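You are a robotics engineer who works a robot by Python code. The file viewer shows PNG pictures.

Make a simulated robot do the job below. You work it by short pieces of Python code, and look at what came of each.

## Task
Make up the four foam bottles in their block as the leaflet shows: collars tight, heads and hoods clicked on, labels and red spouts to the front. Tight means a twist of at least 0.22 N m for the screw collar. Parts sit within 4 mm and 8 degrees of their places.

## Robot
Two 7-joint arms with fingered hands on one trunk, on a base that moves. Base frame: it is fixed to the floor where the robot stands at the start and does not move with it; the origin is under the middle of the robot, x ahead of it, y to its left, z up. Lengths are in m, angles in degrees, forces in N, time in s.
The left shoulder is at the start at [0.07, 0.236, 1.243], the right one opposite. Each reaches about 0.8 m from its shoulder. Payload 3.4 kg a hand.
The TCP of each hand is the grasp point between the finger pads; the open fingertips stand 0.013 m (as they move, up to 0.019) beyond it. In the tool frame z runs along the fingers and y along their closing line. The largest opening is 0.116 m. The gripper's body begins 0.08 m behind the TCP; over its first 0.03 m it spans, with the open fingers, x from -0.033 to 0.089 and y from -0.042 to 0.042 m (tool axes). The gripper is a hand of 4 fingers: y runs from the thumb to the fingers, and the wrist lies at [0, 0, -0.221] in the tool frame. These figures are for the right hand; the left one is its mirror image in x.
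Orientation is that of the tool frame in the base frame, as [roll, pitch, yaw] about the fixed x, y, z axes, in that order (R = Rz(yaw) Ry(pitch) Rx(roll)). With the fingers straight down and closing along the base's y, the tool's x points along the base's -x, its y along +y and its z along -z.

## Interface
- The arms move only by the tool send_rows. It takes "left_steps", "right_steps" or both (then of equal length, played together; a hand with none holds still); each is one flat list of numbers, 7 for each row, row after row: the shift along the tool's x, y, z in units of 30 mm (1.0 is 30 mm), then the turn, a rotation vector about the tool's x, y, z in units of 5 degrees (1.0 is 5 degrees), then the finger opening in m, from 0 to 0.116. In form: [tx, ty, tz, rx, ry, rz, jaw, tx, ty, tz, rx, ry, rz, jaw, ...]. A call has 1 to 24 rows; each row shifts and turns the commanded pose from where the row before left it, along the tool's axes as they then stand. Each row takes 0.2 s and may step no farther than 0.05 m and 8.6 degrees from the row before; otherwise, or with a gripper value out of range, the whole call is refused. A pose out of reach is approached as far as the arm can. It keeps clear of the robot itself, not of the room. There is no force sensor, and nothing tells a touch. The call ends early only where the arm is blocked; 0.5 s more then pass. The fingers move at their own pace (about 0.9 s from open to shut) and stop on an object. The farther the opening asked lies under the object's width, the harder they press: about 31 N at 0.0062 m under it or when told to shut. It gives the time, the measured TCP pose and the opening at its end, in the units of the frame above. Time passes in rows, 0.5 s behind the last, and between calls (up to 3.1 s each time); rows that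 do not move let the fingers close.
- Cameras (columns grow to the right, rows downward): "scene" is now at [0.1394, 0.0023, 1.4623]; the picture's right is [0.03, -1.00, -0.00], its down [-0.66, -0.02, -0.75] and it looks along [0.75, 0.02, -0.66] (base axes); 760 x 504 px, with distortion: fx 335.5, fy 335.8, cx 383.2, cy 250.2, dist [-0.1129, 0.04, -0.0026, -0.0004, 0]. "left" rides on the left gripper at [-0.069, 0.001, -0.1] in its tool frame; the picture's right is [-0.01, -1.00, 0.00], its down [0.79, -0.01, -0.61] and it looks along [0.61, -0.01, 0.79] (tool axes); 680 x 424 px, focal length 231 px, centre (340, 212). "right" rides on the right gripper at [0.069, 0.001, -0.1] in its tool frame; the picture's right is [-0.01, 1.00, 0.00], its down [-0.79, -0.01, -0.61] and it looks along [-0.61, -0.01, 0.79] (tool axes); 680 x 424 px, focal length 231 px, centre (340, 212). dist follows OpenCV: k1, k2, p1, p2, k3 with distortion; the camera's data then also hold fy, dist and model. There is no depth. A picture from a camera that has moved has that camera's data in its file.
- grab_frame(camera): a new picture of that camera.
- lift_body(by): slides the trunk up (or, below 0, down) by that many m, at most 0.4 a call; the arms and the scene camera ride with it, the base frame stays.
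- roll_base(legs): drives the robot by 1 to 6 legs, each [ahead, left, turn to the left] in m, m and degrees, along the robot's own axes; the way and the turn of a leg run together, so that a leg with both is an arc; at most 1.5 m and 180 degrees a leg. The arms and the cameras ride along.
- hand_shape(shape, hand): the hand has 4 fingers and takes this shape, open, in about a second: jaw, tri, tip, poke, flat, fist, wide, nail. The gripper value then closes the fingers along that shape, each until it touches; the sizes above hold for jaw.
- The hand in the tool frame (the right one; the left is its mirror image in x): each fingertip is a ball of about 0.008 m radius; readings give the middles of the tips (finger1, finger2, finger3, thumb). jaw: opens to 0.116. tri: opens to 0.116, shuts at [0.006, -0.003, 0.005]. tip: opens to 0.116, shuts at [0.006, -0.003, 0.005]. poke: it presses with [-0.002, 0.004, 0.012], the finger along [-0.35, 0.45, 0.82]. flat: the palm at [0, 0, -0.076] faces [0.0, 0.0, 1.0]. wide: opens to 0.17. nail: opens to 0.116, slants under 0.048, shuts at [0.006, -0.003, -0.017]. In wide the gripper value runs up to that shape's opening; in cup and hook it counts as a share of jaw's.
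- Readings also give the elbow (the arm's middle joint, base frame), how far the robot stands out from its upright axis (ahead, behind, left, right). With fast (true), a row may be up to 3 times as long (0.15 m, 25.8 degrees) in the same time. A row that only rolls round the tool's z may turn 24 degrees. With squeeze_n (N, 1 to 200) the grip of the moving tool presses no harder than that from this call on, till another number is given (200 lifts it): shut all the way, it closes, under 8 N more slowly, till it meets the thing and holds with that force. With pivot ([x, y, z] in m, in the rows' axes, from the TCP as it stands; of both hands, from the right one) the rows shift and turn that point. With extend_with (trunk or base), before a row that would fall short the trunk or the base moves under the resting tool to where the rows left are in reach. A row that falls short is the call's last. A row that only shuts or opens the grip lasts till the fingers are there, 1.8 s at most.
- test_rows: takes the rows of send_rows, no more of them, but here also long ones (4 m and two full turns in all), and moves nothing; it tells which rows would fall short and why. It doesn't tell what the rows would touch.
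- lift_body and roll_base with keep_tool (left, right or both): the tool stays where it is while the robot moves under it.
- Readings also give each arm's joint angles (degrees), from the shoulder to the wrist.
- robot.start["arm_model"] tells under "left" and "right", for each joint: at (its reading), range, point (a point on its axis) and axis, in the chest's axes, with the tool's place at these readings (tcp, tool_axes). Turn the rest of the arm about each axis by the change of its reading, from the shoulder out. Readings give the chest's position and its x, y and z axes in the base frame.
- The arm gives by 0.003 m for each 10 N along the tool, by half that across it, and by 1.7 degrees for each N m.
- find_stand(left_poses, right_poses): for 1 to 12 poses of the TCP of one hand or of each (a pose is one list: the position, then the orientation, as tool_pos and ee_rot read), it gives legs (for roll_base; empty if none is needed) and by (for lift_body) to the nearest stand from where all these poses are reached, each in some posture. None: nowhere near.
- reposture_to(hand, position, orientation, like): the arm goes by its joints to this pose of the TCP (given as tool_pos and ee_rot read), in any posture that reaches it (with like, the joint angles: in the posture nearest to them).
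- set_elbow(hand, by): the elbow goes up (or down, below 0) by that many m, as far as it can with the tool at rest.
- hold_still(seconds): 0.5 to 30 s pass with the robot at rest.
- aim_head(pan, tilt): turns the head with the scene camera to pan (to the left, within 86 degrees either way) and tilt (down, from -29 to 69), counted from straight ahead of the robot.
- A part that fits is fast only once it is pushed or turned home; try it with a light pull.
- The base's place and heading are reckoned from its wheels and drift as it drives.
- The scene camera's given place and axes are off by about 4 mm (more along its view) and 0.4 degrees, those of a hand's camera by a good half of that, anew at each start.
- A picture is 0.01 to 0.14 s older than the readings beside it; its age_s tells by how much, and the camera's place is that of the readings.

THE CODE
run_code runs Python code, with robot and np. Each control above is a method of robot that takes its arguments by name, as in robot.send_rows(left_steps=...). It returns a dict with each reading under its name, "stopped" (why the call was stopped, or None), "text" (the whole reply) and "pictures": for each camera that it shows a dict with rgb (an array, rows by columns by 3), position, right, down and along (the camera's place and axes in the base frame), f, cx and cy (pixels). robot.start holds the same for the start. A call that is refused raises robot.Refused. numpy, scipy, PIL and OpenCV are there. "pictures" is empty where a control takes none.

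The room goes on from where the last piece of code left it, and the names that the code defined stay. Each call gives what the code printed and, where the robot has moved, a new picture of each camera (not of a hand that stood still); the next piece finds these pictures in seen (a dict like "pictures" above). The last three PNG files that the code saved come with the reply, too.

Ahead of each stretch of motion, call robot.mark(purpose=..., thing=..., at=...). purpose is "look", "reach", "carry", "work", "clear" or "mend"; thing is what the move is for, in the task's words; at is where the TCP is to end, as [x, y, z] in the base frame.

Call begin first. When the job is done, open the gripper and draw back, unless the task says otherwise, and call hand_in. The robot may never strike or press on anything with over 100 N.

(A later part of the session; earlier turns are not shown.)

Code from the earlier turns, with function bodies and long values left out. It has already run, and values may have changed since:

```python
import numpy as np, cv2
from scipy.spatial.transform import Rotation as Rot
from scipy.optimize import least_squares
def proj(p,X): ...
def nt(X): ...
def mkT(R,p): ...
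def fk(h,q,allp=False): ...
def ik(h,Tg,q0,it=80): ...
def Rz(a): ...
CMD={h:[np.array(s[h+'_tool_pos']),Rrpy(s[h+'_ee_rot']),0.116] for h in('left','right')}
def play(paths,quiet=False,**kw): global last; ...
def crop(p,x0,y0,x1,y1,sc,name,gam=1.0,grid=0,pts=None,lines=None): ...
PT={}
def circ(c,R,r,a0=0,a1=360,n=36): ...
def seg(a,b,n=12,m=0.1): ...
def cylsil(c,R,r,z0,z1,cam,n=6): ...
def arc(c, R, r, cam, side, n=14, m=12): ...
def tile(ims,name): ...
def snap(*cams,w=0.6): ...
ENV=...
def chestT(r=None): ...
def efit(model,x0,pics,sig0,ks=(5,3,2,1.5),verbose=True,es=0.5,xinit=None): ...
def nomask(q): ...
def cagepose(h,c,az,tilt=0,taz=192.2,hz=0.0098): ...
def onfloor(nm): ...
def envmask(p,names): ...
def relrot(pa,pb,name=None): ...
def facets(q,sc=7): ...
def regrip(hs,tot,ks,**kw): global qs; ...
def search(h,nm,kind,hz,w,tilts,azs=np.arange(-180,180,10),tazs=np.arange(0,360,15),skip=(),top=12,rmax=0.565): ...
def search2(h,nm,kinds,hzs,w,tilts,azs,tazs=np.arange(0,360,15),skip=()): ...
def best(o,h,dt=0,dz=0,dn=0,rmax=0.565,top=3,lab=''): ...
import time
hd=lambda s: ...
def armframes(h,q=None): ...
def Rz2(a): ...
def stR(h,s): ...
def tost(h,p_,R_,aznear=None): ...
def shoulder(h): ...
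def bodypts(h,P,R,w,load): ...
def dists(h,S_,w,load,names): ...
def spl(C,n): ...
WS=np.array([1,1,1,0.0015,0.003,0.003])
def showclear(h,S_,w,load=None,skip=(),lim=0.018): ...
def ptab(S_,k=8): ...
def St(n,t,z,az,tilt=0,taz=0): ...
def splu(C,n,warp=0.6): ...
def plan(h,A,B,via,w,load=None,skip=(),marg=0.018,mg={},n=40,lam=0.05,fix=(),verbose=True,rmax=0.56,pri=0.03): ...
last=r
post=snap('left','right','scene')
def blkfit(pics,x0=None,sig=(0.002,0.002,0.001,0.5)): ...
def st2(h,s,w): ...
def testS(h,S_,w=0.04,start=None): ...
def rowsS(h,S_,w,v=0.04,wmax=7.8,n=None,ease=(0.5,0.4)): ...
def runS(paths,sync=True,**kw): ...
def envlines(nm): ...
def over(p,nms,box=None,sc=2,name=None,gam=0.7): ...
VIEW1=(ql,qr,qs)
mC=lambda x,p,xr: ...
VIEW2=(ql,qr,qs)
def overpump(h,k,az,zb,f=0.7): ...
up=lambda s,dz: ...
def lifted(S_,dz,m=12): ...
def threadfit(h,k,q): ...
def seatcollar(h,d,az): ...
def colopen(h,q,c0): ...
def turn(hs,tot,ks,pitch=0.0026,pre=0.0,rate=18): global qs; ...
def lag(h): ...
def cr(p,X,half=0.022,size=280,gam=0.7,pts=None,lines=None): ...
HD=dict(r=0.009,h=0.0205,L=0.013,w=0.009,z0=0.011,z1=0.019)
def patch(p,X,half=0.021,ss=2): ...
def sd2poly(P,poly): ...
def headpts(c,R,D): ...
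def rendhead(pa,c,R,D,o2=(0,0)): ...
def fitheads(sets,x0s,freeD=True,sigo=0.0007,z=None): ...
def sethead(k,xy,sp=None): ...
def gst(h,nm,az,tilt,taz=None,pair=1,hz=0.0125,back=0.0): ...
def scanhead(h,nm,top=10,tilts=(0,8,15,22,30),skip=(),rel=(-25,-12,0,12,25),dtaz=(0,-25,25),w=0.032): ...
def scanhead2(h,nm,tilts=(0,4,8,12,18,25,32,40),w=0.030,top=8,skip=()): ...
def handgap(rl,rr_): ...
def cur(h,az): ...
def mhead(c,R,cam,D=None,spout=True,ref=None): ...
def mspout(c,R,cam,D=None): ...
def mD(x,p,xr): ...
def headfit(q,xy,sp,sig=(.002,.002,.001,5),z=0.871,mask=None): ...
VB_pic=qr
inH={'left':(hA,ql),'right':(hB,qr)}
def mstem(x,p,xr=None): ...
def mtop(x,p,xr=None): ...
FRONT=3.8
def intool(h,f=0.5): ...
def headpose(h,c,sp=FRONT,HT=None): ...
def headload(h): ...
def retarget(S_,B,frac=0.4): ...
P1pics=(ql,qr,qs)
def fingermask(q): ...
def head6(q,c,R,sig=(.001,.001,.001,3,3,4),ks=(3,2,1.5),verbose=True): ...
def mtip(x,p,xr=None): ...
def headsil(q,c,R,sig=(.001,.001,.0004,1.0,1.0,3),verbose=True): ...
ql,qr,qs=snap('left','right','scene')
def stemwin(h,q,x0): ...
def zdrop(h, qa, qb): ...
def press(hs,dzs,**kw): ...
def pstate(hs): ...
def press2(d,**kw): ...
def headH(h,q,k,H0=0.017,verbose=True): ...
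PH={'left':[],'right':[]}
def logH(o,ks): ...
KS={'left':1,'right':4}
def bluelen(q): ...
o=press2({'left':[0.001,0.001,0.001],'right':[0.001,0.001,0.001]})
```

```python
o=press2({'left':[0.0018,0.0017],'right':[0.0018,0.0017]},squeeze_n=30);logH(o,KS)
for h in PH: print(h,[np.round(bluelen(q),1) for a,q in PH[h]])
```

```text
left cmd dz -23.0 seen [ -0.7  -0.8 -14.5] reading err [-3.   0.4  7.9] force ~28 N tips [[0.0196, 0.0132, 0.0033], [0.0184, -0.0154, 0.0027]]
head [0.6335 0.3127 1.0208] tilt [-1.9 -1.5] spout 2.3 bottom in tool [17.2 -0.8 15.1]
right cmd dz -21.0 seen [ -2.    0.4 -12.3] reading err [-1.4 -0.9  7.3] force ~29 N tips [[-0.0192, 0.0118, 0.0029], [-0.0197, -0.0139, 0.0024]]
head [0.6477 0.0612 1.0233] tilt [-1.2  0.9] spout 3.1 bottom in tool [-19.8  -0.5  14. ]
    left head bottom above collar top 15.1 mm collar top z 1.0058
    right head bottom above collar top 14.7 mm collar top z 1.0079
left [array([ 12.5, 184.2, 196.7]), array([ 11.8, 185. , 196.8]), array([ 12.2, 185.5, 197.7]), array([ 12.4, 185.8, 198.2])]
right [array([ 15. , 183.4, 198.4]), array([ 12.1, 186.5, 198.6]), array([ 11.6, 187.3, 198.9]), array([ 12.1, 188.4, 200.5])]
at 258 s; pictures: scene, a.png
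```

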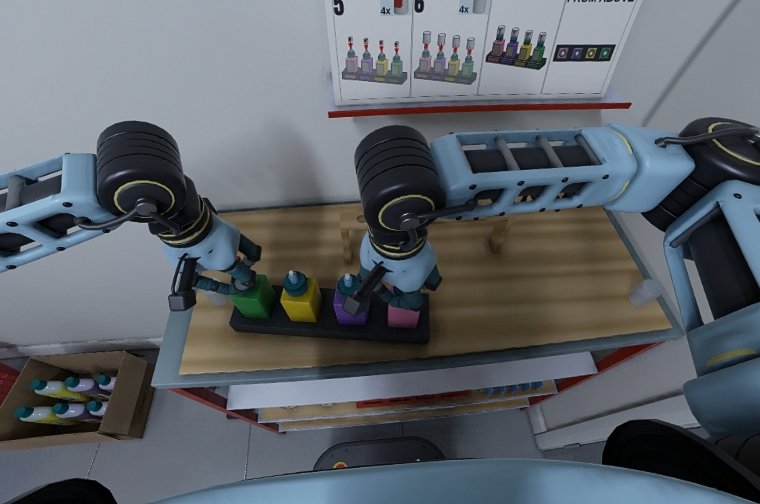

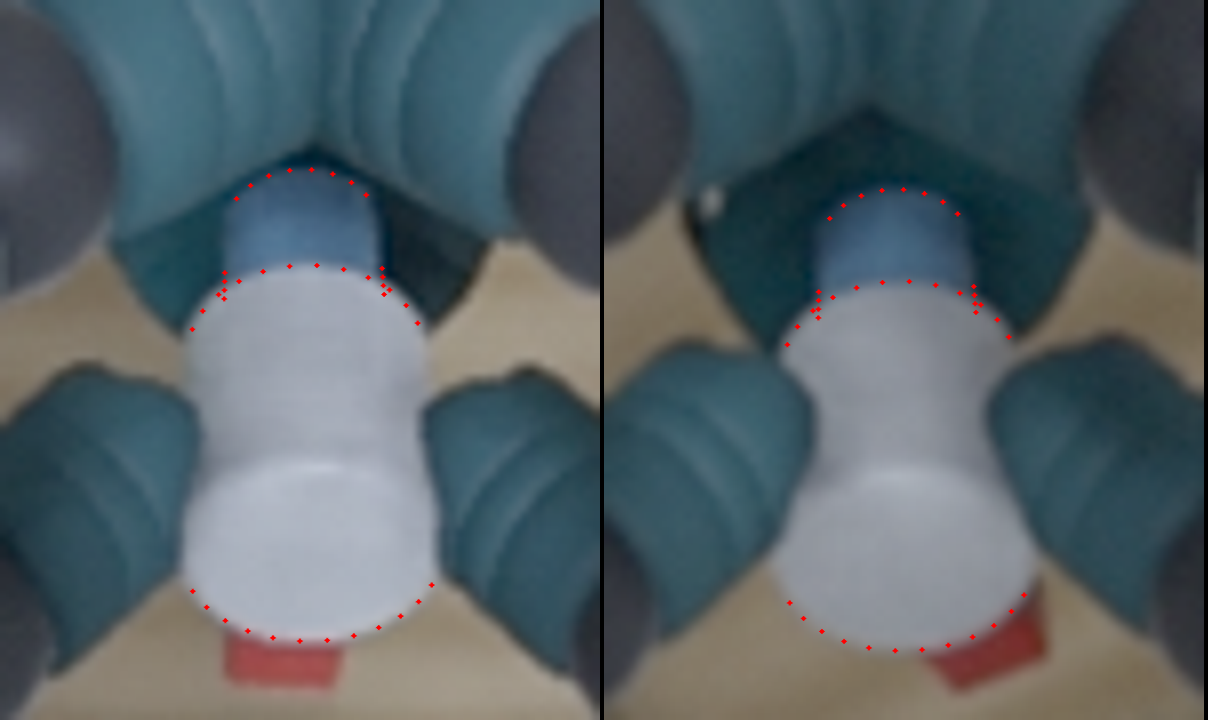

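```python
robot.mark(purpose='work',thing='light pull on the green and pink heads',at=[float(v) for v in CMD['right'][0]+[0,0,0.014]])
o=press2({'left':[-0.005,-0.005,-0.004],'right':[-0.005,-0.005,-0.004]});logH(o,KS)
for h in PH: print(h,[np.round(bluelen(q),1) for a,q in PH[h]][-2:])
```

```text
left cmd dz -9.0 seen [-0.1  0.2 -8.4] reading err [-3.1  0.8 -0.1] force ~2 N tips [[0.0195, 0.0126, 0.0041], [0.0184, -0.0154, 0.0027]]
head [0.6339 0.3134 1.0247] tilt [-1.  -1.3] spout 1.9 bottom in tool [17.1 -0.5 16.9]
right cmd dz -7.0 seen [-0.8  1.  -5.8] reading err [-1.5 -0.4  0.6] force ~4 N tips [[-0.0193, 0.013, 0.0044], [-0.0196, -0.0143, 0.004]]
head [0.6488 0.0618 1.0276] tilt [-0.5  0.7] spout 2.4 bottom in tool [-19.6  -0.5  16. ]
    left head bottom above collar top 16.7 mm collar top z 1.0085
    right head bottom above collar top 14.9 mm collar top z 1.0124
left [array([ 12.4, 185.8, 198.2]), array([ 11.2, 185. , 196.2])]
right [array([ 11.9, 188.6, 200.5]), array([ 11.6, 186.5, 198.1])]
at 260 s; pictures: scene, right, left, a.png
```

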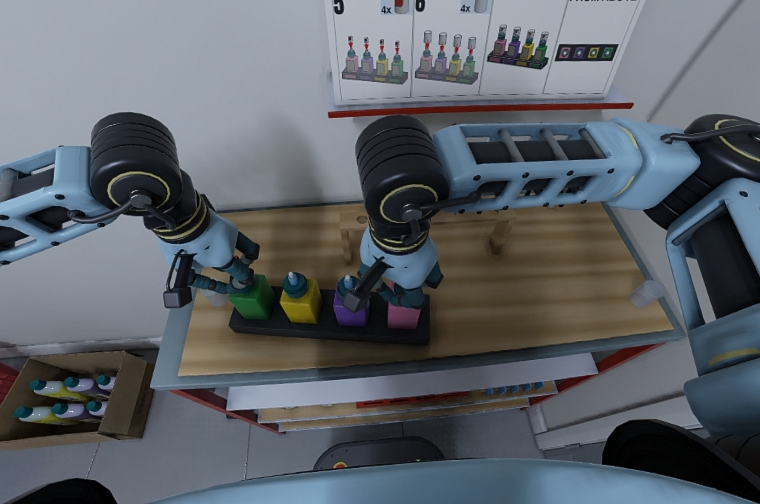

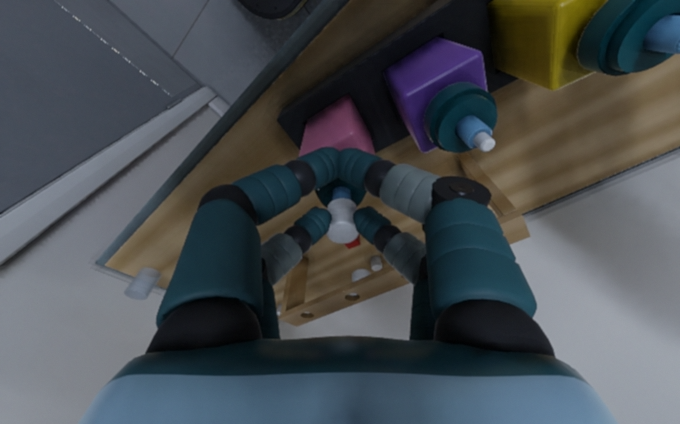

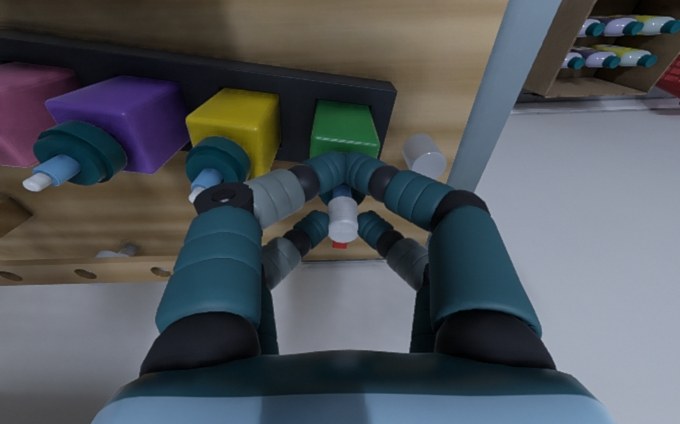

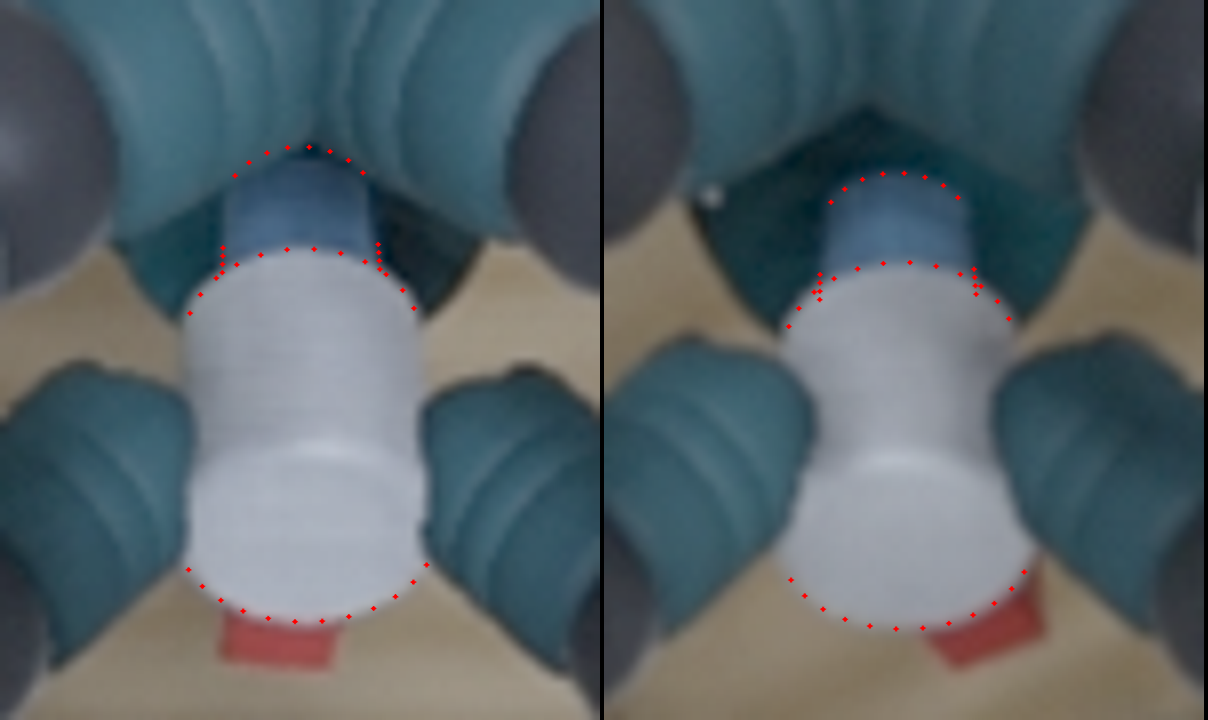

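```python
for h,k in(('left',1),('right',4)):
    c=inH[h][0][0][:2]+([-0.0008,0.0003] if k==1 else[0.0005,-0.0005]);ENV['H%d'%k]=[('cyl',np.r_[c,1.0325],0.009,0.0105),('box',np.r_[c,1.0365]+Rz(FRONT)@[0.011,0,0],Rz(FRONT),np.array([0.0045,0.0045,0.0045]))]
xC,i1=headfit(VB_pic,PT['headC'],12,sig=(.003,.003,.0005,10));xD,i2=headfit(VB_pic,PT['headD'],12,sig=(.003,.003,.0005,10))
tile([i1,i2],'a.png')
S0=P1pics[2];tile([cr(VIEW1[0],onfloor('headC')+[0,0,0.01],size=400),cr(VIEW2[2],onfloor('headD')+[0,0,0.01],size=400,half=0.02),cr(VIEW1[1],onfloor('headD')+[0,0,0.01],size=400)],'b.png')
for az,ti,ta,hz in((-24,4,-144,0.0135),(-20,6,-165,0.0145),(-15,7,-170,0.015),(-10,8,-170,0.015)):
    print(az,ti,ta,end=' ');showclear('right',gst('right','headC',az,ti,ta,1,hz)[None],0.028,skip=('headC',),lim=0.02)
```

```text
fit [ 0.9124  0.0006  0.8714 14.5992] 
 sd [0.0008 0.0004 0.0004 1.5369] n 67 med res px 0.34
fit [ 0.9814 -0.2642  0.8709  6.8933] 
 sd [0.001  0.0005 0.0004 2.3272] n 60 med res px 0.34
-24 4 -144 right clear: table/tip 2@0, ledge/forearm 10@0, wall/camera 10@0, rack/palm 10@0, table/finger 12@0, rack/backbox 14@0 | reach max 0.528
-20 6 -165 right clear: table/tip 1@0, rack/palm 6@0, rack/backbox 7@0, table/finger 11@0, ledge/forearm 12@0, wall/camera 13@0 | reach max 0.519
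-15 7 -170 right clear: table/tip 1@0, rack/backbox 3@0, rack/palm 5@0, table/finger 11@0, wall/camera 13@0, ledge/forearm 14@0, hoodC/finger 19@0, rack/neck 20@0 | reach max 0.515
-10 8 -170 right clear: rack/backbox -1@0, table/tip -0@0, rack/palm 4@0, table/finger 10@0, wall/camera 13@0, ledge/forearm 16@0, hoodC/finger 17@0, rack/neck 17@0, hoodC/tip 19@0 | reach max 0.511
at 260 s; pictures: a.png, b.png
```

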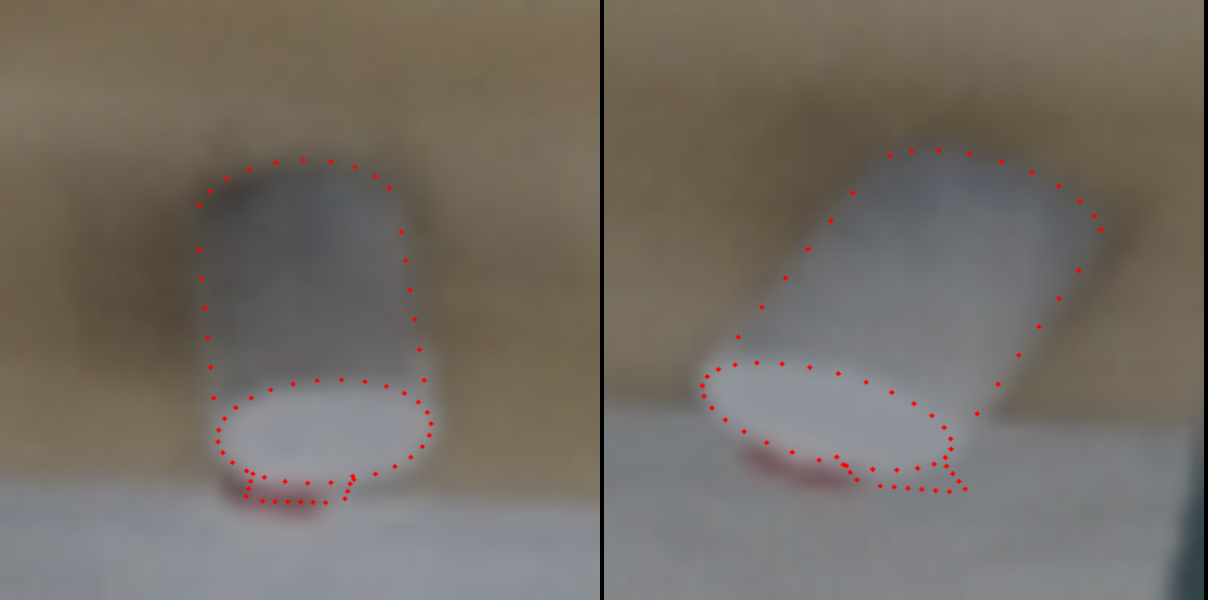

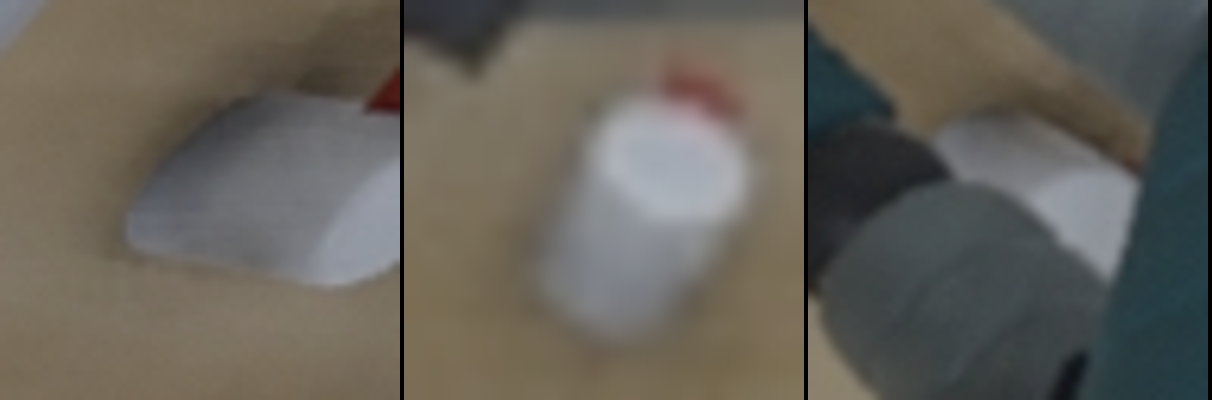

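```python
def spouthead(p,xy,show_=True):
    md=lambda x,pp,xr:[circ(np.r_[x,0.871+HD['h']],np.eye(3),HD['r']-0.0002,n=28)]+cylsil(np.r_[x,0.871],np.eye(3),HD['r'],0.002,0.018,pp['position'],5)
    x=efit(md,xy[:2],[nomask(p)],[.002,.002],ks=(3,2,1.5),verbose=False);c=np.r_[x,0.871];pa=patch(p,c+[0,0,0.012],half=0.018)
    a=p['rgb'][pa['box'][1]:pa['box'][3],pa['box'][0]:pa['box'][2]].astype(float)+1;rg=(a[...,0]-a[...,1])/(a[...,0]+a[...,1]);f=np.clip(rg-np.median(rg)-0.04,0,None);P=pa['n']*p['f'];m=(P*f.ravel()[:,None]).sum(0)/f.sum();out=[]
    for s in np.arange(-180,180,1.0):
        fr,fw=rendhead(pa,c,Rz(s),HD)
        if fr.sum()>0.5: out.append((np.linalg.norm((P*fr.ravel()[:,None]).sum(0)/fr.sum()-m),s))
    return x,min(out)
for nm,ps in(('headC',[VB_pic,inH['right'][1],VIEW2[2],P1pics[1]]),('headD',[VB_pic,VIEW2[2],P1pics[2],post[2],qs])):
    for p in ps:
        try: print(nm,p['cam'],spouthead(p,PT[nm]))
        except Exception as e: print(nm,'x',e)
```

```text
headC right (array([0.9135, 0.0011]), (np.float64(0.12775104172247917), np.float64(7.0)))
headC right (array([0.914 , 0.0023]), (np.float64(0.2639518360781831), np.float64(-4.0)))
headC scene (array([ 0.9141, -0.0047]), (np.float64(0.821171547772668), np.float64(22.0)))
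headC right (array([0.9157, 0.0016]), (np.float64(3.0337462750626623), np.float64(-71.0)))
headD right (array([ 0.9805, -0.2637]), (np.float64(8.330508627316698), np.float64(177.0)))
headD scene (array([ 0.9816, -0.265 ]), (np.float64(0.9185177574095605), np.float64(-26.0)))
headD scene (array([ 0.9816, -0.2651]), (np.float64(1.0346862087055941), np.float64(-26.0)))
headD scene (array([ 0.981 , -0.2653]), (np.float64(0.900334197633506), np.float64(-27.0)))
headD scene (array([ 0.9786, -0.2628]), (np.float64(2.6511573331406795), np.float64(169.0)))
at 260 s; pictures: none, as the robot has not moved
```

```python
sethead('headC',[0.9138,0.0014],5);sethead('headD',[0.981,-0.2645],-24)
GCh=gst('right','headC',-24,4,-144,1,0.014);print(nt(GCh[:3]))
t0=time.time()
A0=St(0.76,-0.15,1.08,30,25,192)
best_=[]
for az in(12,-5):
    pin=plan('right',A0,GCh,[St(0.84,-0.165,1.04,az+5,38,192),St(0.885,-0.17,0.975,az,36,192),St(0.888,-0.175,0.925,az,24,192),St(0.88,-0.178,0.905,az-8,13,195)],0.028,marg=0.014,mg={'headC':0.005,'table':0.004},lam=0.006,pri=0.004,n=46);ptab(pin,12);best_.append(pin);print(time.time()-t0)
```

```text
[ 0.8779 -0.1806  0.8888]
right clear: headC/tip 0@88, table/tip 1@96, headC/finger 8@88, ledge/forearm 10@99, rack/palm 10@99, wall/camera 11@99, hoodC/finger 11@89, table/finger 11@96, hoodC/tip 12@91, wall/finger 12@88, rack/backbox 13@49, ledge/wrist 13@80, wall/tip 14@54, ledge/camera 15@28 | reach max 0.528
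   nt [ 0.76 -0.15  1.08] az 30 tilt 25.0 taz -168
   nt [ 0.788 -0.15   1.066] az 30 tilt 36.2 taz -165
   nt [ 0.819 -0.149  1.05 ] az 29 tilt 47.6 taz -162
   nt [ 0.85  -0.145  1.034] az 27 tilt 56.7 taz -157
   nt [ 0.882 -0.137  1.015] az 24 tilt 63.1 taz -150
   nt [ 0.904 -0.125  1.   ] az 18 tilt 63.9 taz -139
   nt [ 0.915 -0.117  0.984] az 10 tilt 59.7 taz -127
   nt [ 0.913 -0.127  0.966] az -3 tilt 49.2 taz -122
   nt [ 0.91  -0.145  0.945] az -16 tilt 37.6 taz -124
   nt [ 0.908 -0.164  0.923] az -28 tilt 27.5 taz -131
   nt [ 0.9   -0.181  0.9  ] az -35 tilt 15.9 taz -144
   nt [ 0.878 -0.181  0.889] az -24 tilt 4.0 taz -144
5.411928653717041
right clear: headC/tip 1@87, table/tip 2@96, headC/finger 8@87, ledge/forearm 10@99, rack/palm 10@99, wall/camera 11@99, hoodC/finger 11@88, table/finger 12@95, hoodC/tip 12@90, wall/finger 13@86, ledge/wrist 13@79, wall/tip 14@73, rack/backbox 14@99, ledge/camera 14@32, rack/finger 15@41, rack/tip 16@26 | reach max 0.528
   nt [ 0.76 -0.15  1.08] az 30 tilt 25.0 taz -168
   nt [ 0.782 -0.156  1.066] az 26 tilt 34.6 taz -170
   nt [ 0.808 -0.162  1.05 ] az 21 tilt 43.9 taz -170
   nt [ 0.836 -0.168  1.032] az 17 tilt 50.7 taz -170
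   nt [ 0.869 -0.173  1.008] az 12 tilt 53.4 taz -167
   nt [ 0.894 -0.172  0.987] az 8 tilt 50.0 taz -161
   nt [ 0.91  -0.165  0.969] az 2 tilt 44.4 taz -149
   nt [ 0.914 -0.155  0.953] az -6 tilt 40.2 taz -136
   nt [ 0.911 -0.155  0.931] az -20 tilt 32.0 taz -130
   nt [ 0.908 -0.168  0.914] az -29 tilt 22.9 taz -140
   nt [ 0.899 -0.181  0.897] az -33 tilt 13.7 taz -162
   nt [ 0.878 -0.181  0.889] az -24 tilt 4.0 taz -144
10.790196657180786
at 260 s; pictures: none, as the robot has not moved
```

```python
def plan(h,A,B,via,w,load=None,skip=(),marg=0.018,mg={},n=40,lam=0.05,fix=(),verbose=True,rmax=0.56,pri=0.03,wt={},ret=False,nfev=30):
    C0=np.array([A]+list(via)+[B],float);names=[k for k in ENV if k not in skip]
    d0,_,_=dists(h,splu(C0,n),w,load,names);names=[k for k in names if d0[k].min()<0.08]
    dA,tag,_=dists(h,np.array([A,B]),w,load,names);free=[i for i in range(1,len(C0)-1) if i not in fix]
    def mk(z): C=C0.copy();C[free]+=z.reshape(-1,6)/WS;return C
    def res(z):
        C=mk(z);S_=splu(C,n);d,_,L=dists(h,S_,w,load,names);r_=[]
        ua=np.linalg.norm((S_-A)*WS,axis=1)[:,None];ub=np.linalg.norm((S_-B)*WS,axis=1)[:,None]
        for nm in names:
            m=np.minimum(mg.get(nm,marg),np.minimum(dA[nm][0]+0.15*ua,dA[nm][1]+0.15*ub));v=np.maximum(m-d[nm],0);r_.append(wt.get(nm,1)*np.sqrt((v**2).sum(1)+1e-12))
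        dl=np.linalg.norm(np.diff(C,axis=0)*WS,axis=1).sum()
        return np.r_[np.concatenate(r_),np.maximum(L-rmax,0),lam*dl,pri*z]
    o=least_squares(res,np.zeros(len(free)*6),x_scale=0.01,max_nfev=nfev);S_=splu(mk(o.x),150,0)
    if verbose: showclear(h,S_,w,load,skip)
    return (S_,mk(o.x)) if ret else S_
via=[St(0.82,-0.165,1.05,18,48,190),St(0.895,-0.17,0.995,8,50,195),St(0.912,-0.16,0.955,-6,38,215),St(0.905,-0.165,0.925,-22,26,220),St(0.888,-0.178,0.905,-26,12,210)]
pin,Cin=plan('right',A0,GCh,via,0.032,marg=0.013,mg={'headC':0.006,'table':0.004},lam=0.006,pri=0.01,n=56,wt={'headC':3},ret=True,nfev=50);ptab(pin,16)
```

```text
right clear: table/tip 2@97, headC/tip 6@78, ledge/forearm 10@99, rack/palm 10@99, wall/camera 11@99, table/finger 12@96, headC/finger 12@96, hoodC/tip 13@88, ledge/wrist 13@73, wall/finger 13@85, hoodC/finger 13@72, wall/tip 13@63, rack/backbox 14@99, ledge/camera 14@34, rack/finger 15@46 | reach max 0.528
   nt [ 0.76 -0.15  1.08] az 30 tilt 25.0 taz -168
   nt [ 0.777 -0.155  1.072] az 28 tilt 33.1 taz -171
   nt [ 0.796 -0.159  1.062] az 26 tilt 41.7 taz -172
   nt [ 0.818 -0.163  1.05 ] az 23 tilt 49.7 taz -172
   nt [ 0.842 -0.165  1.036] az 19 tilt 55.9 taz -171
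   nt [ 0.868 -0.165  1.019] az 14 tilt 57.8 taz -167
   nt [ 0.887 -0.162  1.004] az 7 tilt 55.4 taz -160
   nt [ 0.901 -0.161  0.991] az -1 tilt 51.9 taz -151
   nt [ 0.909 -0.162  0.979] az -11 tilt 48.6 taz -141
   nt [ 0.912 -0.165  0.966] az -20 tilt 45.4 taz -130
   nt [ 0.909 -0.171  0.952] az -30 tilt 42.0 taz -119
   nt [ 0.902 -0.181  0.936] az -38 tilt 37.9 taz -108
   nt [ 0.895 -0.19   0.917] az -43 tilt 31.4 taz -101
   nt [ 0.895 -0.191  0.902] az -41 tilt 21.8 taz -107
   nt [ 0.891 -0.186  0.893] az -34 tilt 12.7 taz -123
   nt [ 0.878 -0.181  0.889] az -24 tilt 4.0 taz -144
at 260 s; pictures: none, as the robot has not moved
```

```python
def hst(h,nm,az,tilt=0,taz=0,hz=0.032,back=0.0):
    p_,R_=cagepose(h,np.r_[PT[nm][:2],0.871],az,tilt,taz,hz);return tost(h,p_-R_[:,2]*back,R_,az)
for az in(190,170,150,130,110,90,60): print(az,end=' ');showclear('left',hst('left','hoodA',az)[None],0.044,skip=('hoodA','table'),lim=0.035)
AR=cur('right',153);AR[2]-=0.0045
iv=112;VCh=pin[iv];print('view',nt(VCh[:3]),VCh[3:])
Call=np.array([AR,up(AR,0.045),St(0.66,-0.085,1.105,120,6,175),St(0.72,-0.13,1.10,55,18,190)]+list(Cin[1:]));pall=splu(Call,200,0);showclear('right',pall,0.032);ptab(pall,14)
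iv=np.argmin(np.linalg.norm((pall-VCh)*WS,axis=1));print(iv)
testS('right',pall,0.032,start=list(st2('right',AR,0.032)))
def jtrack(h,S_,k=40,q=None):
    q=np.array(q if q is not None else last[h+'_joint angles']);Ci=np.linalg.inv(chestT());Q=[];E=[]
    for s in S_[np.linspace(0,len(S_)-1,k).astype(int)]:
        q,e=ik(h,Ci@mkT(stR(h,s)[0],s[:3]),q);Q.append(q);E.append(np.r_[nt((chestT()@np.r_[fk(h,q,True)[1][3],1])[:3]),e])
    Q=np.array(Q);E=np.array(E);print(h,'q min',np.round(Q.min(0)),'max',np.round(Q.max(0)),'end',np.round(Q[-1]),'elbow t',np.round([E[:,1].min(),E[:,1].max()],3),'z min %.3f'%E[:,2].min(),'err %.4f'%E[:,3].max());return Q
Q=jtrack('right',pall)
```

```text
190 left clear: block/finger 8@0, green/finger 13@0, block/tip 13@0, C1/finger 35@0 | reach max 0.388
170 left clear: block/finger 6@0, block/tip 11@0, green/finger 13@0 | reach max 0.388
150 left clear: block/finger 5@0, block/tip 9@0, green/finger 12@0, green/tip 31@0, green/palm 34@0, C1/finger 35@0 | reach max 0.388
130 left clear: block/finger 9@0, block/tip 12@0, green/finger 20@0, green/tip 34@0 | reach max 0.388
110 left clear: block/finger 16@0, block/tip 18@0, green/finger 33@0 | reach max 0.388
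90 left clear: block/tip 27@0, block/finger 28@0 | reach max 0.388
60 left clear: block/finger 10@0, block/tip 12@0 | reach max 0.388
view [ 0.8997 -0.1836  0.9307] [-39.9767  -9.7557 -35.0261]
right clear: table/tip 2@98, headC/tip 6@86, H4/tip 6@0, ledge/forearm 10@99, P4/tip 10@0, rack/palm 10@99, wall/camera 11@99, H4/finger 12@0, table/finger 12@97, headC/finger 12@97, hoodC/tip 13@92, ledge/wrist 13@82, wall/finger 13@90, hoodC/finger 13@82, wall/tip 13@76, rack/backbox 14@99, rack/finger 16@64, ledge/camera 16@57 | reach max 0.528
   nt [ 0.632 -0.064  1.036] az 153 tilt 4.8 taz 162
   nt [ 0.644 -0.073  1.086] az 139 tilt 5.5 taz 170
   nt [ 0.671 -0.093  1.1  ] az 109 tilt 8.8 taz -178
   nt [ 0.701 -0.114  1.099] az 80 tilt 15.0 taz -173
   nt [ 0.737 -0.133  1.089] az 56 tilt 25.7 taz -173
   nt [ 0.772 -0.148  1.074] az 40 tilt 37.9 taz -174
   nt [ 0.81  -0.16   1.055] az 29 tilt 50.1 taz -173
   nt [ 0.857 -0.165  1.028] az 19 tilt 58.8 taz -170
   nt [ 0.892 -0.162  1.001] az 6 tilt 55.4 taz -159
   nt [ 0.908 -0.162  0.98 ] az -9 tilt 49.1 taz -143
   nt [ 0.911 -0.169  0.956] az -27 tilt 43.1 taz -122
   nt [ 0.899 -0.185  0.928] az -41 tilt 35.6 taz -104
   nt [ 0.895 -0.19   0.9  ] az -40 tilt 20.3 taz -109
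   nt [ 0.878 -0.181  0.889] az -24 tilt 4.0 taz -144
167
right every row is in reach
right fingertips at the last pose, as now bent (base frame): [[0.912, -0.002, 0.894], [0.873, 0.005, 0.888], [0.884, 0.029, 0.89], [0.916, 0.007, 0.894]]
right q min [  78.   23. -113.   61. -163.   27. -137.] max [ 95.  50. -79. 129. -65. 101.   9.] end [  88.   23. -113.   61.  -81.   64.  -17.] elbow t [-0.441 -0.331] z min 1.196 err 0.0002
at 260 s; pictures: scene
```

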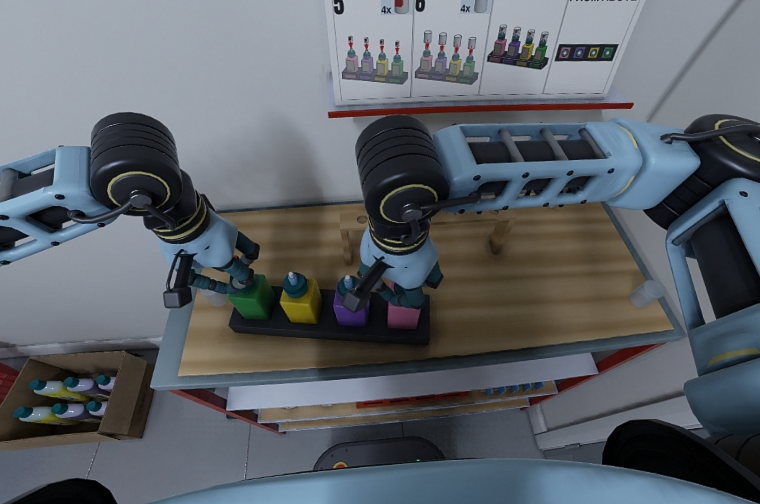

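```python
AL=cur('left',190);AL[2]-=0.0045;VH=hst('left','hoodA',92,back=0.034)
pL=plan('left',AL,VH,[up(AL,0.045),St(0.69,0.21,1.09,165),St(0.725,0.268,1.04,120),up(VH,0.03)],0.04,lam=0.015,pri=0.02,fix=(1,),mg={'H1':0.008,'P1':0.008});ptab(pL,6)
robot.mark(purpose='clear',thing='heads on the green and pink bottles',at=[float(v) for v in AR[:3]+[0,0,0.04]])
play({h:[list(st2(h,A+np.r_[0,0,0.002,0,0,0],0.008)),list(st2(h,A,0.008)),list(st2(h,A,0.034))] for h,A in(('left',AL),('right',AR))},quiet=True)
ql,qr=snap('left','right');tile([crop(q,295,150,390,260,6,None,0.6) for q in(ql,qr)],'b.png');REL1=(ql,qr)
rr_=rowsS('right',pall[:iv+1],[0.034,0.032,0.032],[0.02,0.03,0.03,0.02,0.015,0.012],wmax=8);rl=rowsS('left',pL,[0.034,0.04,0.046],[0.02,0.025,0.025,0.02]);print(len(rr_),len(rl));handgap(rl,rr_)
robot.mark(purpose='reach',thing='head for the purple bottle',at=[float(v) for v in pall[iv][:3]])
play({'left':rl,'right':rr_})
ql,qr,qs=snap('left','right','scene');over(qr,['rack','headC','hoodC','hoodB','table'],name='a.png')
```

```text
left clear: H1/tip 8@38, H1/finger 9@46, P1/tip 14@0, hoodA/tip 16@99 | reach max 0.380
   nt [0.668 0.172 1.035] az 190 tilt 4.7 taz -160
   nt [0.681 0.19  1.072] az 180 tilt 3.8 taz -163
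   nt [0.702 0.222 1.056] az 157 tilt 2.4 taz -173
   nt [0.715 0.244 1.024] az 134 tilt 1.4 taz 179
   nt [0.721 0.258 0.984] az 112 tilt 0.7 taz 176
   nt [0.725 0.268 0.942] az 92 tilt 0.0 taz 0
35 15
hand gap mm [115 125 143 164 177 185 195 205 213 222 233 247 262 279 291 295 300 307 315 323 330 337 341 345 348 352 357 363 370 378 384 390 395 401 403]
left pos [0.6498 0.4157 0.9409] nt [0.723  0.269  0.9409] err mm [-2.1  0.6 -0.6] rot err [-0.2   0.09  0.1 ] open 0.0441 q [74.5, 66.5, -86.3, 111.0, -99.5, 82.2, 34.7] elbow nt [0.4869 0.4631 1.2094]
right pos [0.9163 0.0108 0.931 ] nt [ 0.8979 -0.1831  0.931 ] err mm [-1.8  0.4  0.6] rot err [0.15 0.04 0.21] open 0.0314 q [79.1, 44.2, -97.4, 73.1, -66.3, 44.7, -22.4] elbow nt [ 0.5678 -0.4211  1.1987]
t 269.5 stopped None chest [0.2865, 0.0476, 1.2439]
at 269 s; pictures: scene, right, left, b.png, a.png
```

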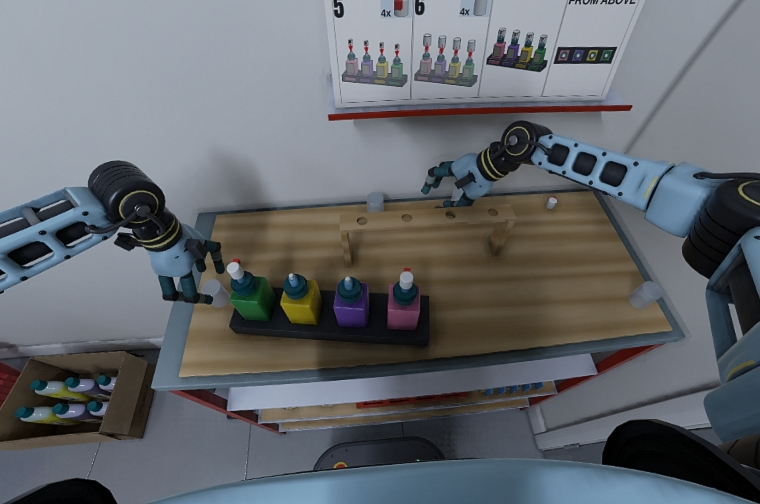

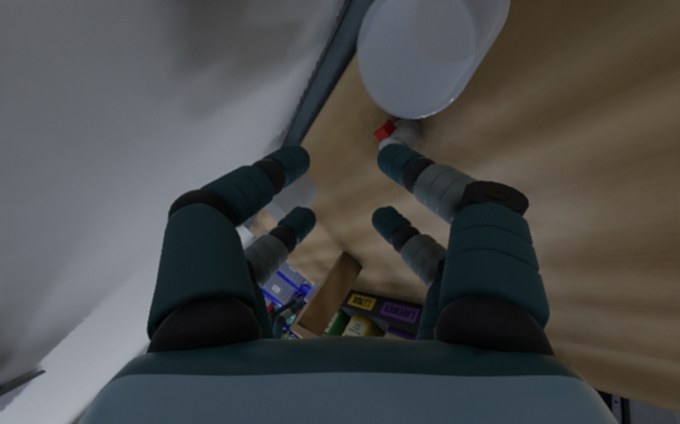

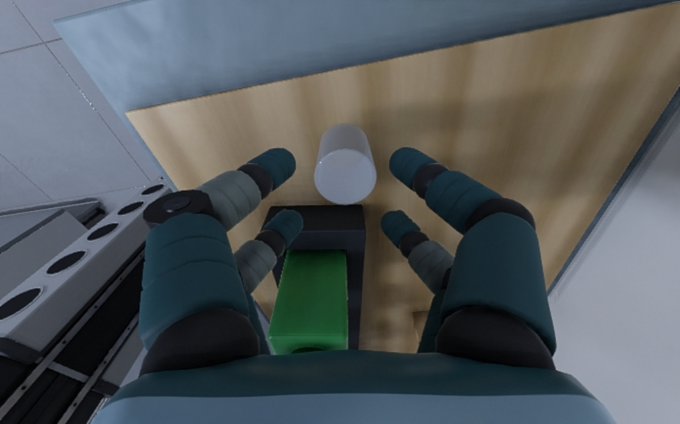

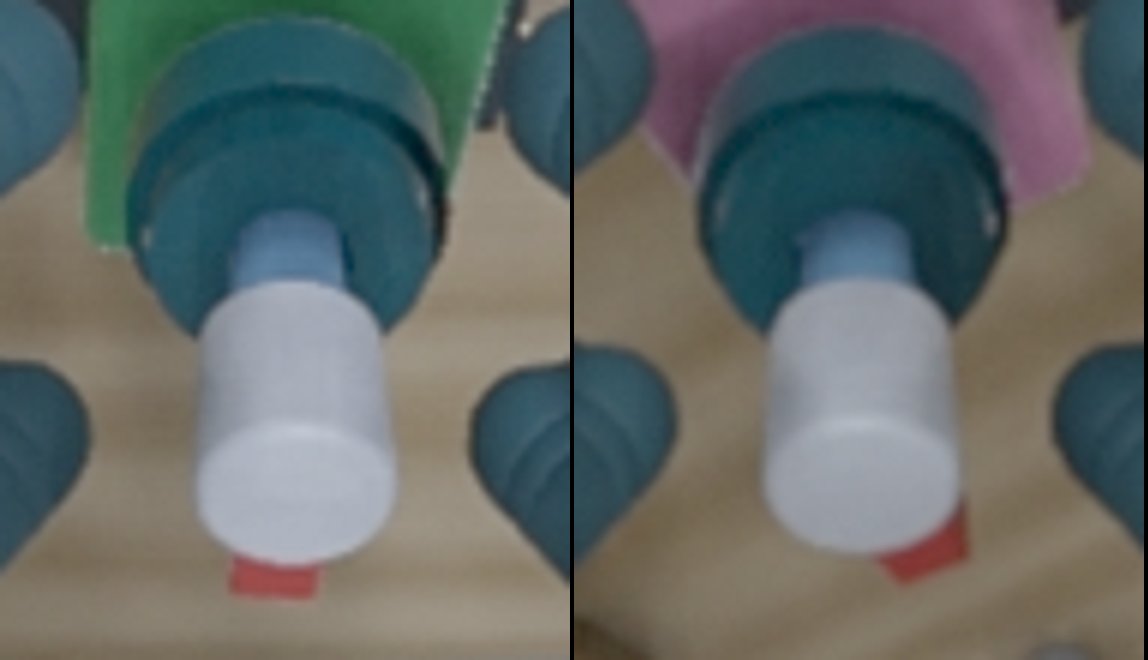

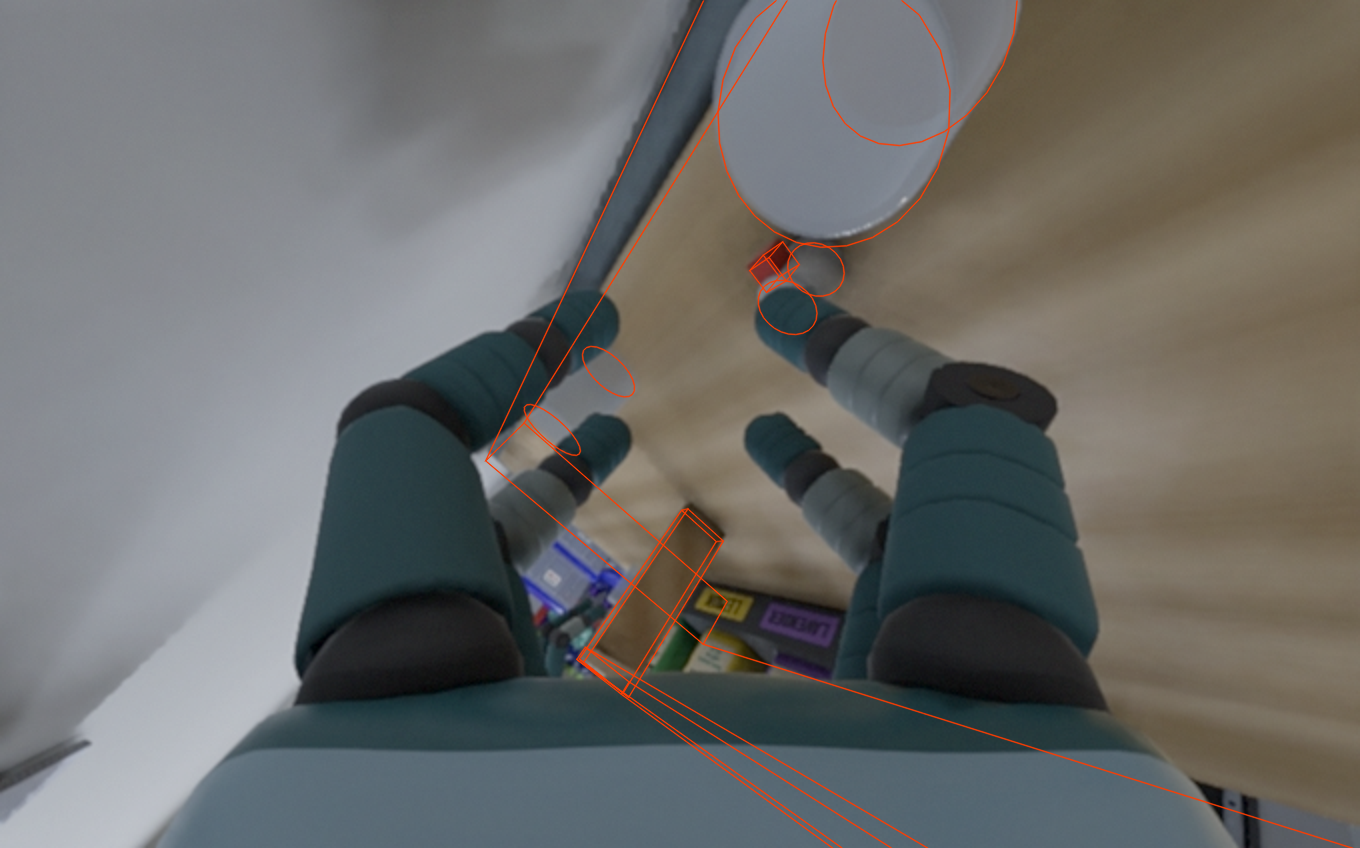

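```python
VCh_pic=qr;VH_pic=ql;S_heads=qs
runS({'right':(pall[iv:],[0.032,0.032,0.03],0.009)},wmax=None) if False else play({'right':rowsS('right',pall[iv:],[0.032,0.032,0.03],0.010,wmax=6)})
qr,qs=snap('right','scene')
xC,i1=headfit(qr,PT['headC'],5,sig=(.002,.002,.0006,6));print('pinch point in tool',(xC[:3]+[0,0,0.0135]-qr['tcp'][0])@qr['tcp'][1]*1000)
tile([i1,crop(S_heads,215,245,440,345,4,None,0.8)],'a.png')
```

```text
right pos [0.8954 0.0091 0.8899] nt [ 0.8771 -0.1803  0.8899] err mm [-0.8  0.1  1.1] rot err [ 0.21 -0.1   0.37] open 0.0296 q [87.2, 24.3, -111.9, 62.9, -82.5, 64.1, -16.1] elbow nt [ 0.616  -0.3387  1.2197]
t 272.0 stopped None chest [0.2866, 0.0481, 1.2439]
fit [0.9153 0.0006 0.8716 7.5485] 
 sd [0.0001 0.0001 0.0003 0.5208] n 57 med res px 0.24
pinch point in tool [21.1861  0.1023  4.9079]
at 272 s; pictures: scene, right, a.png
```

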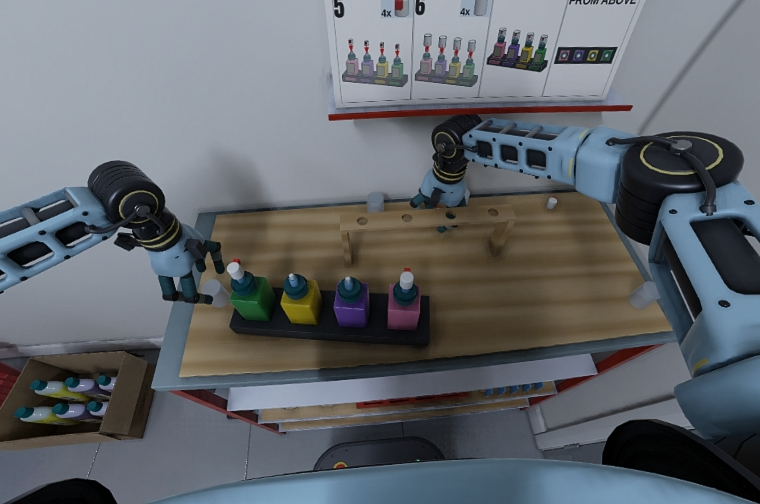

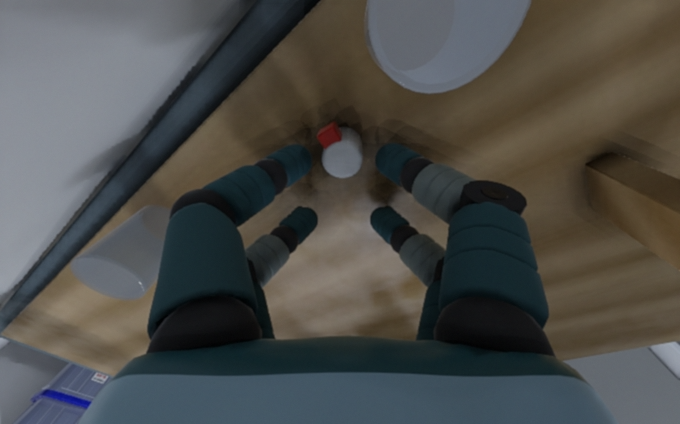

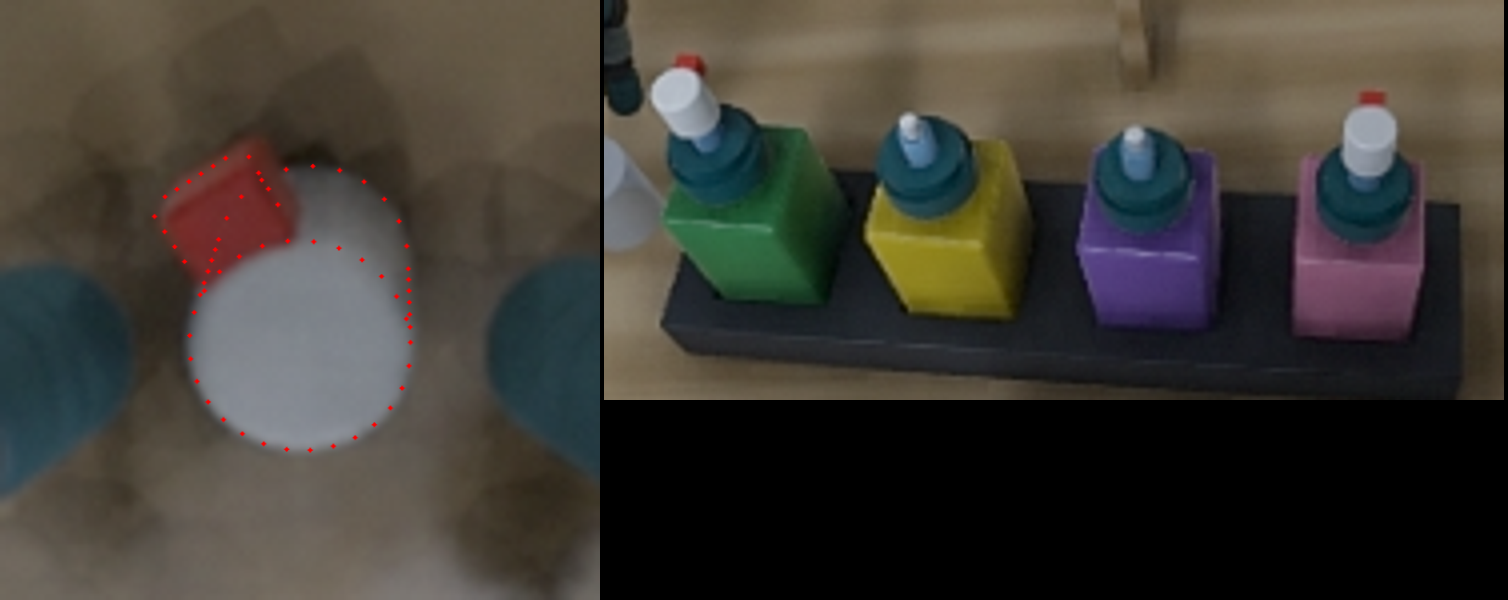

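```python
h='right';p_,R_,_=CMD[h];d=R_@[0.002,0.0001,0];d[2]=-0.0003;p_=p_+d
play({h:[[p_,R_,0.026],[p_,R_,0.008],[p_,R_,0.008]]},squeeze_n=15)
qr=snap('right')[0];print(last['right_fingertips'])
def mspout(c,R,cam,D=None):
    D=D or HD;g=lambda x,y,z:c+R@[x,y,z];w=D['w']/2;lc=R.T@(cam-c);m=[]
    for s in(-1,1):
        z=D['z0'] if s*lc[1]>w else D['z1'];m.append(seg(g(D['r']+0.0012,s*w,z),g(D['L']-0.0005,s*w,z),4))
    z=D['z0'] if lc[0]>D['L'] else D['z1'];return m+[seg(g(D['L'],-w*0.8,z),g(D['L'],w*0.8,z),6)]
hC,im=head6(qr,xC[:3],Rz(xC[3]),sig=(.001,.001,.0005,2,2,4),ks=(4,3,2,1.5));inH[h]=(hC,qr);tile([im],'a.png')
```

```text
right pos [0.8965 0.0093 0.8891] nt [ 0.8782 -0.1804  0.8891] err mm [-1.5  1.2  0.6] rot err [ 0.31 -0.14  0.37] open 0.0147 q [87.0, 24.1, -111.8, 62.3, -82.4, 64.1, -16.5] elbow nt [ 0.6184 -0.3383  1.2199]
t 273.6 stopped None chest [0.2871, 0.0486, 1.2433]
[[0.0194, 0.0158, 0.0039], [-0.0191, 0.0059, 0.0017], [-0.0201, -0.0055, 0.0014], [0.0193, -0.0138, 0.0032]]
head [0.9149 0.0005 0.871 ] tilt [-1.  -2.1] spout 6.5 in tool [19.3  1.3  4.7]
at 274 s; pictures: scene, right, a.png
```

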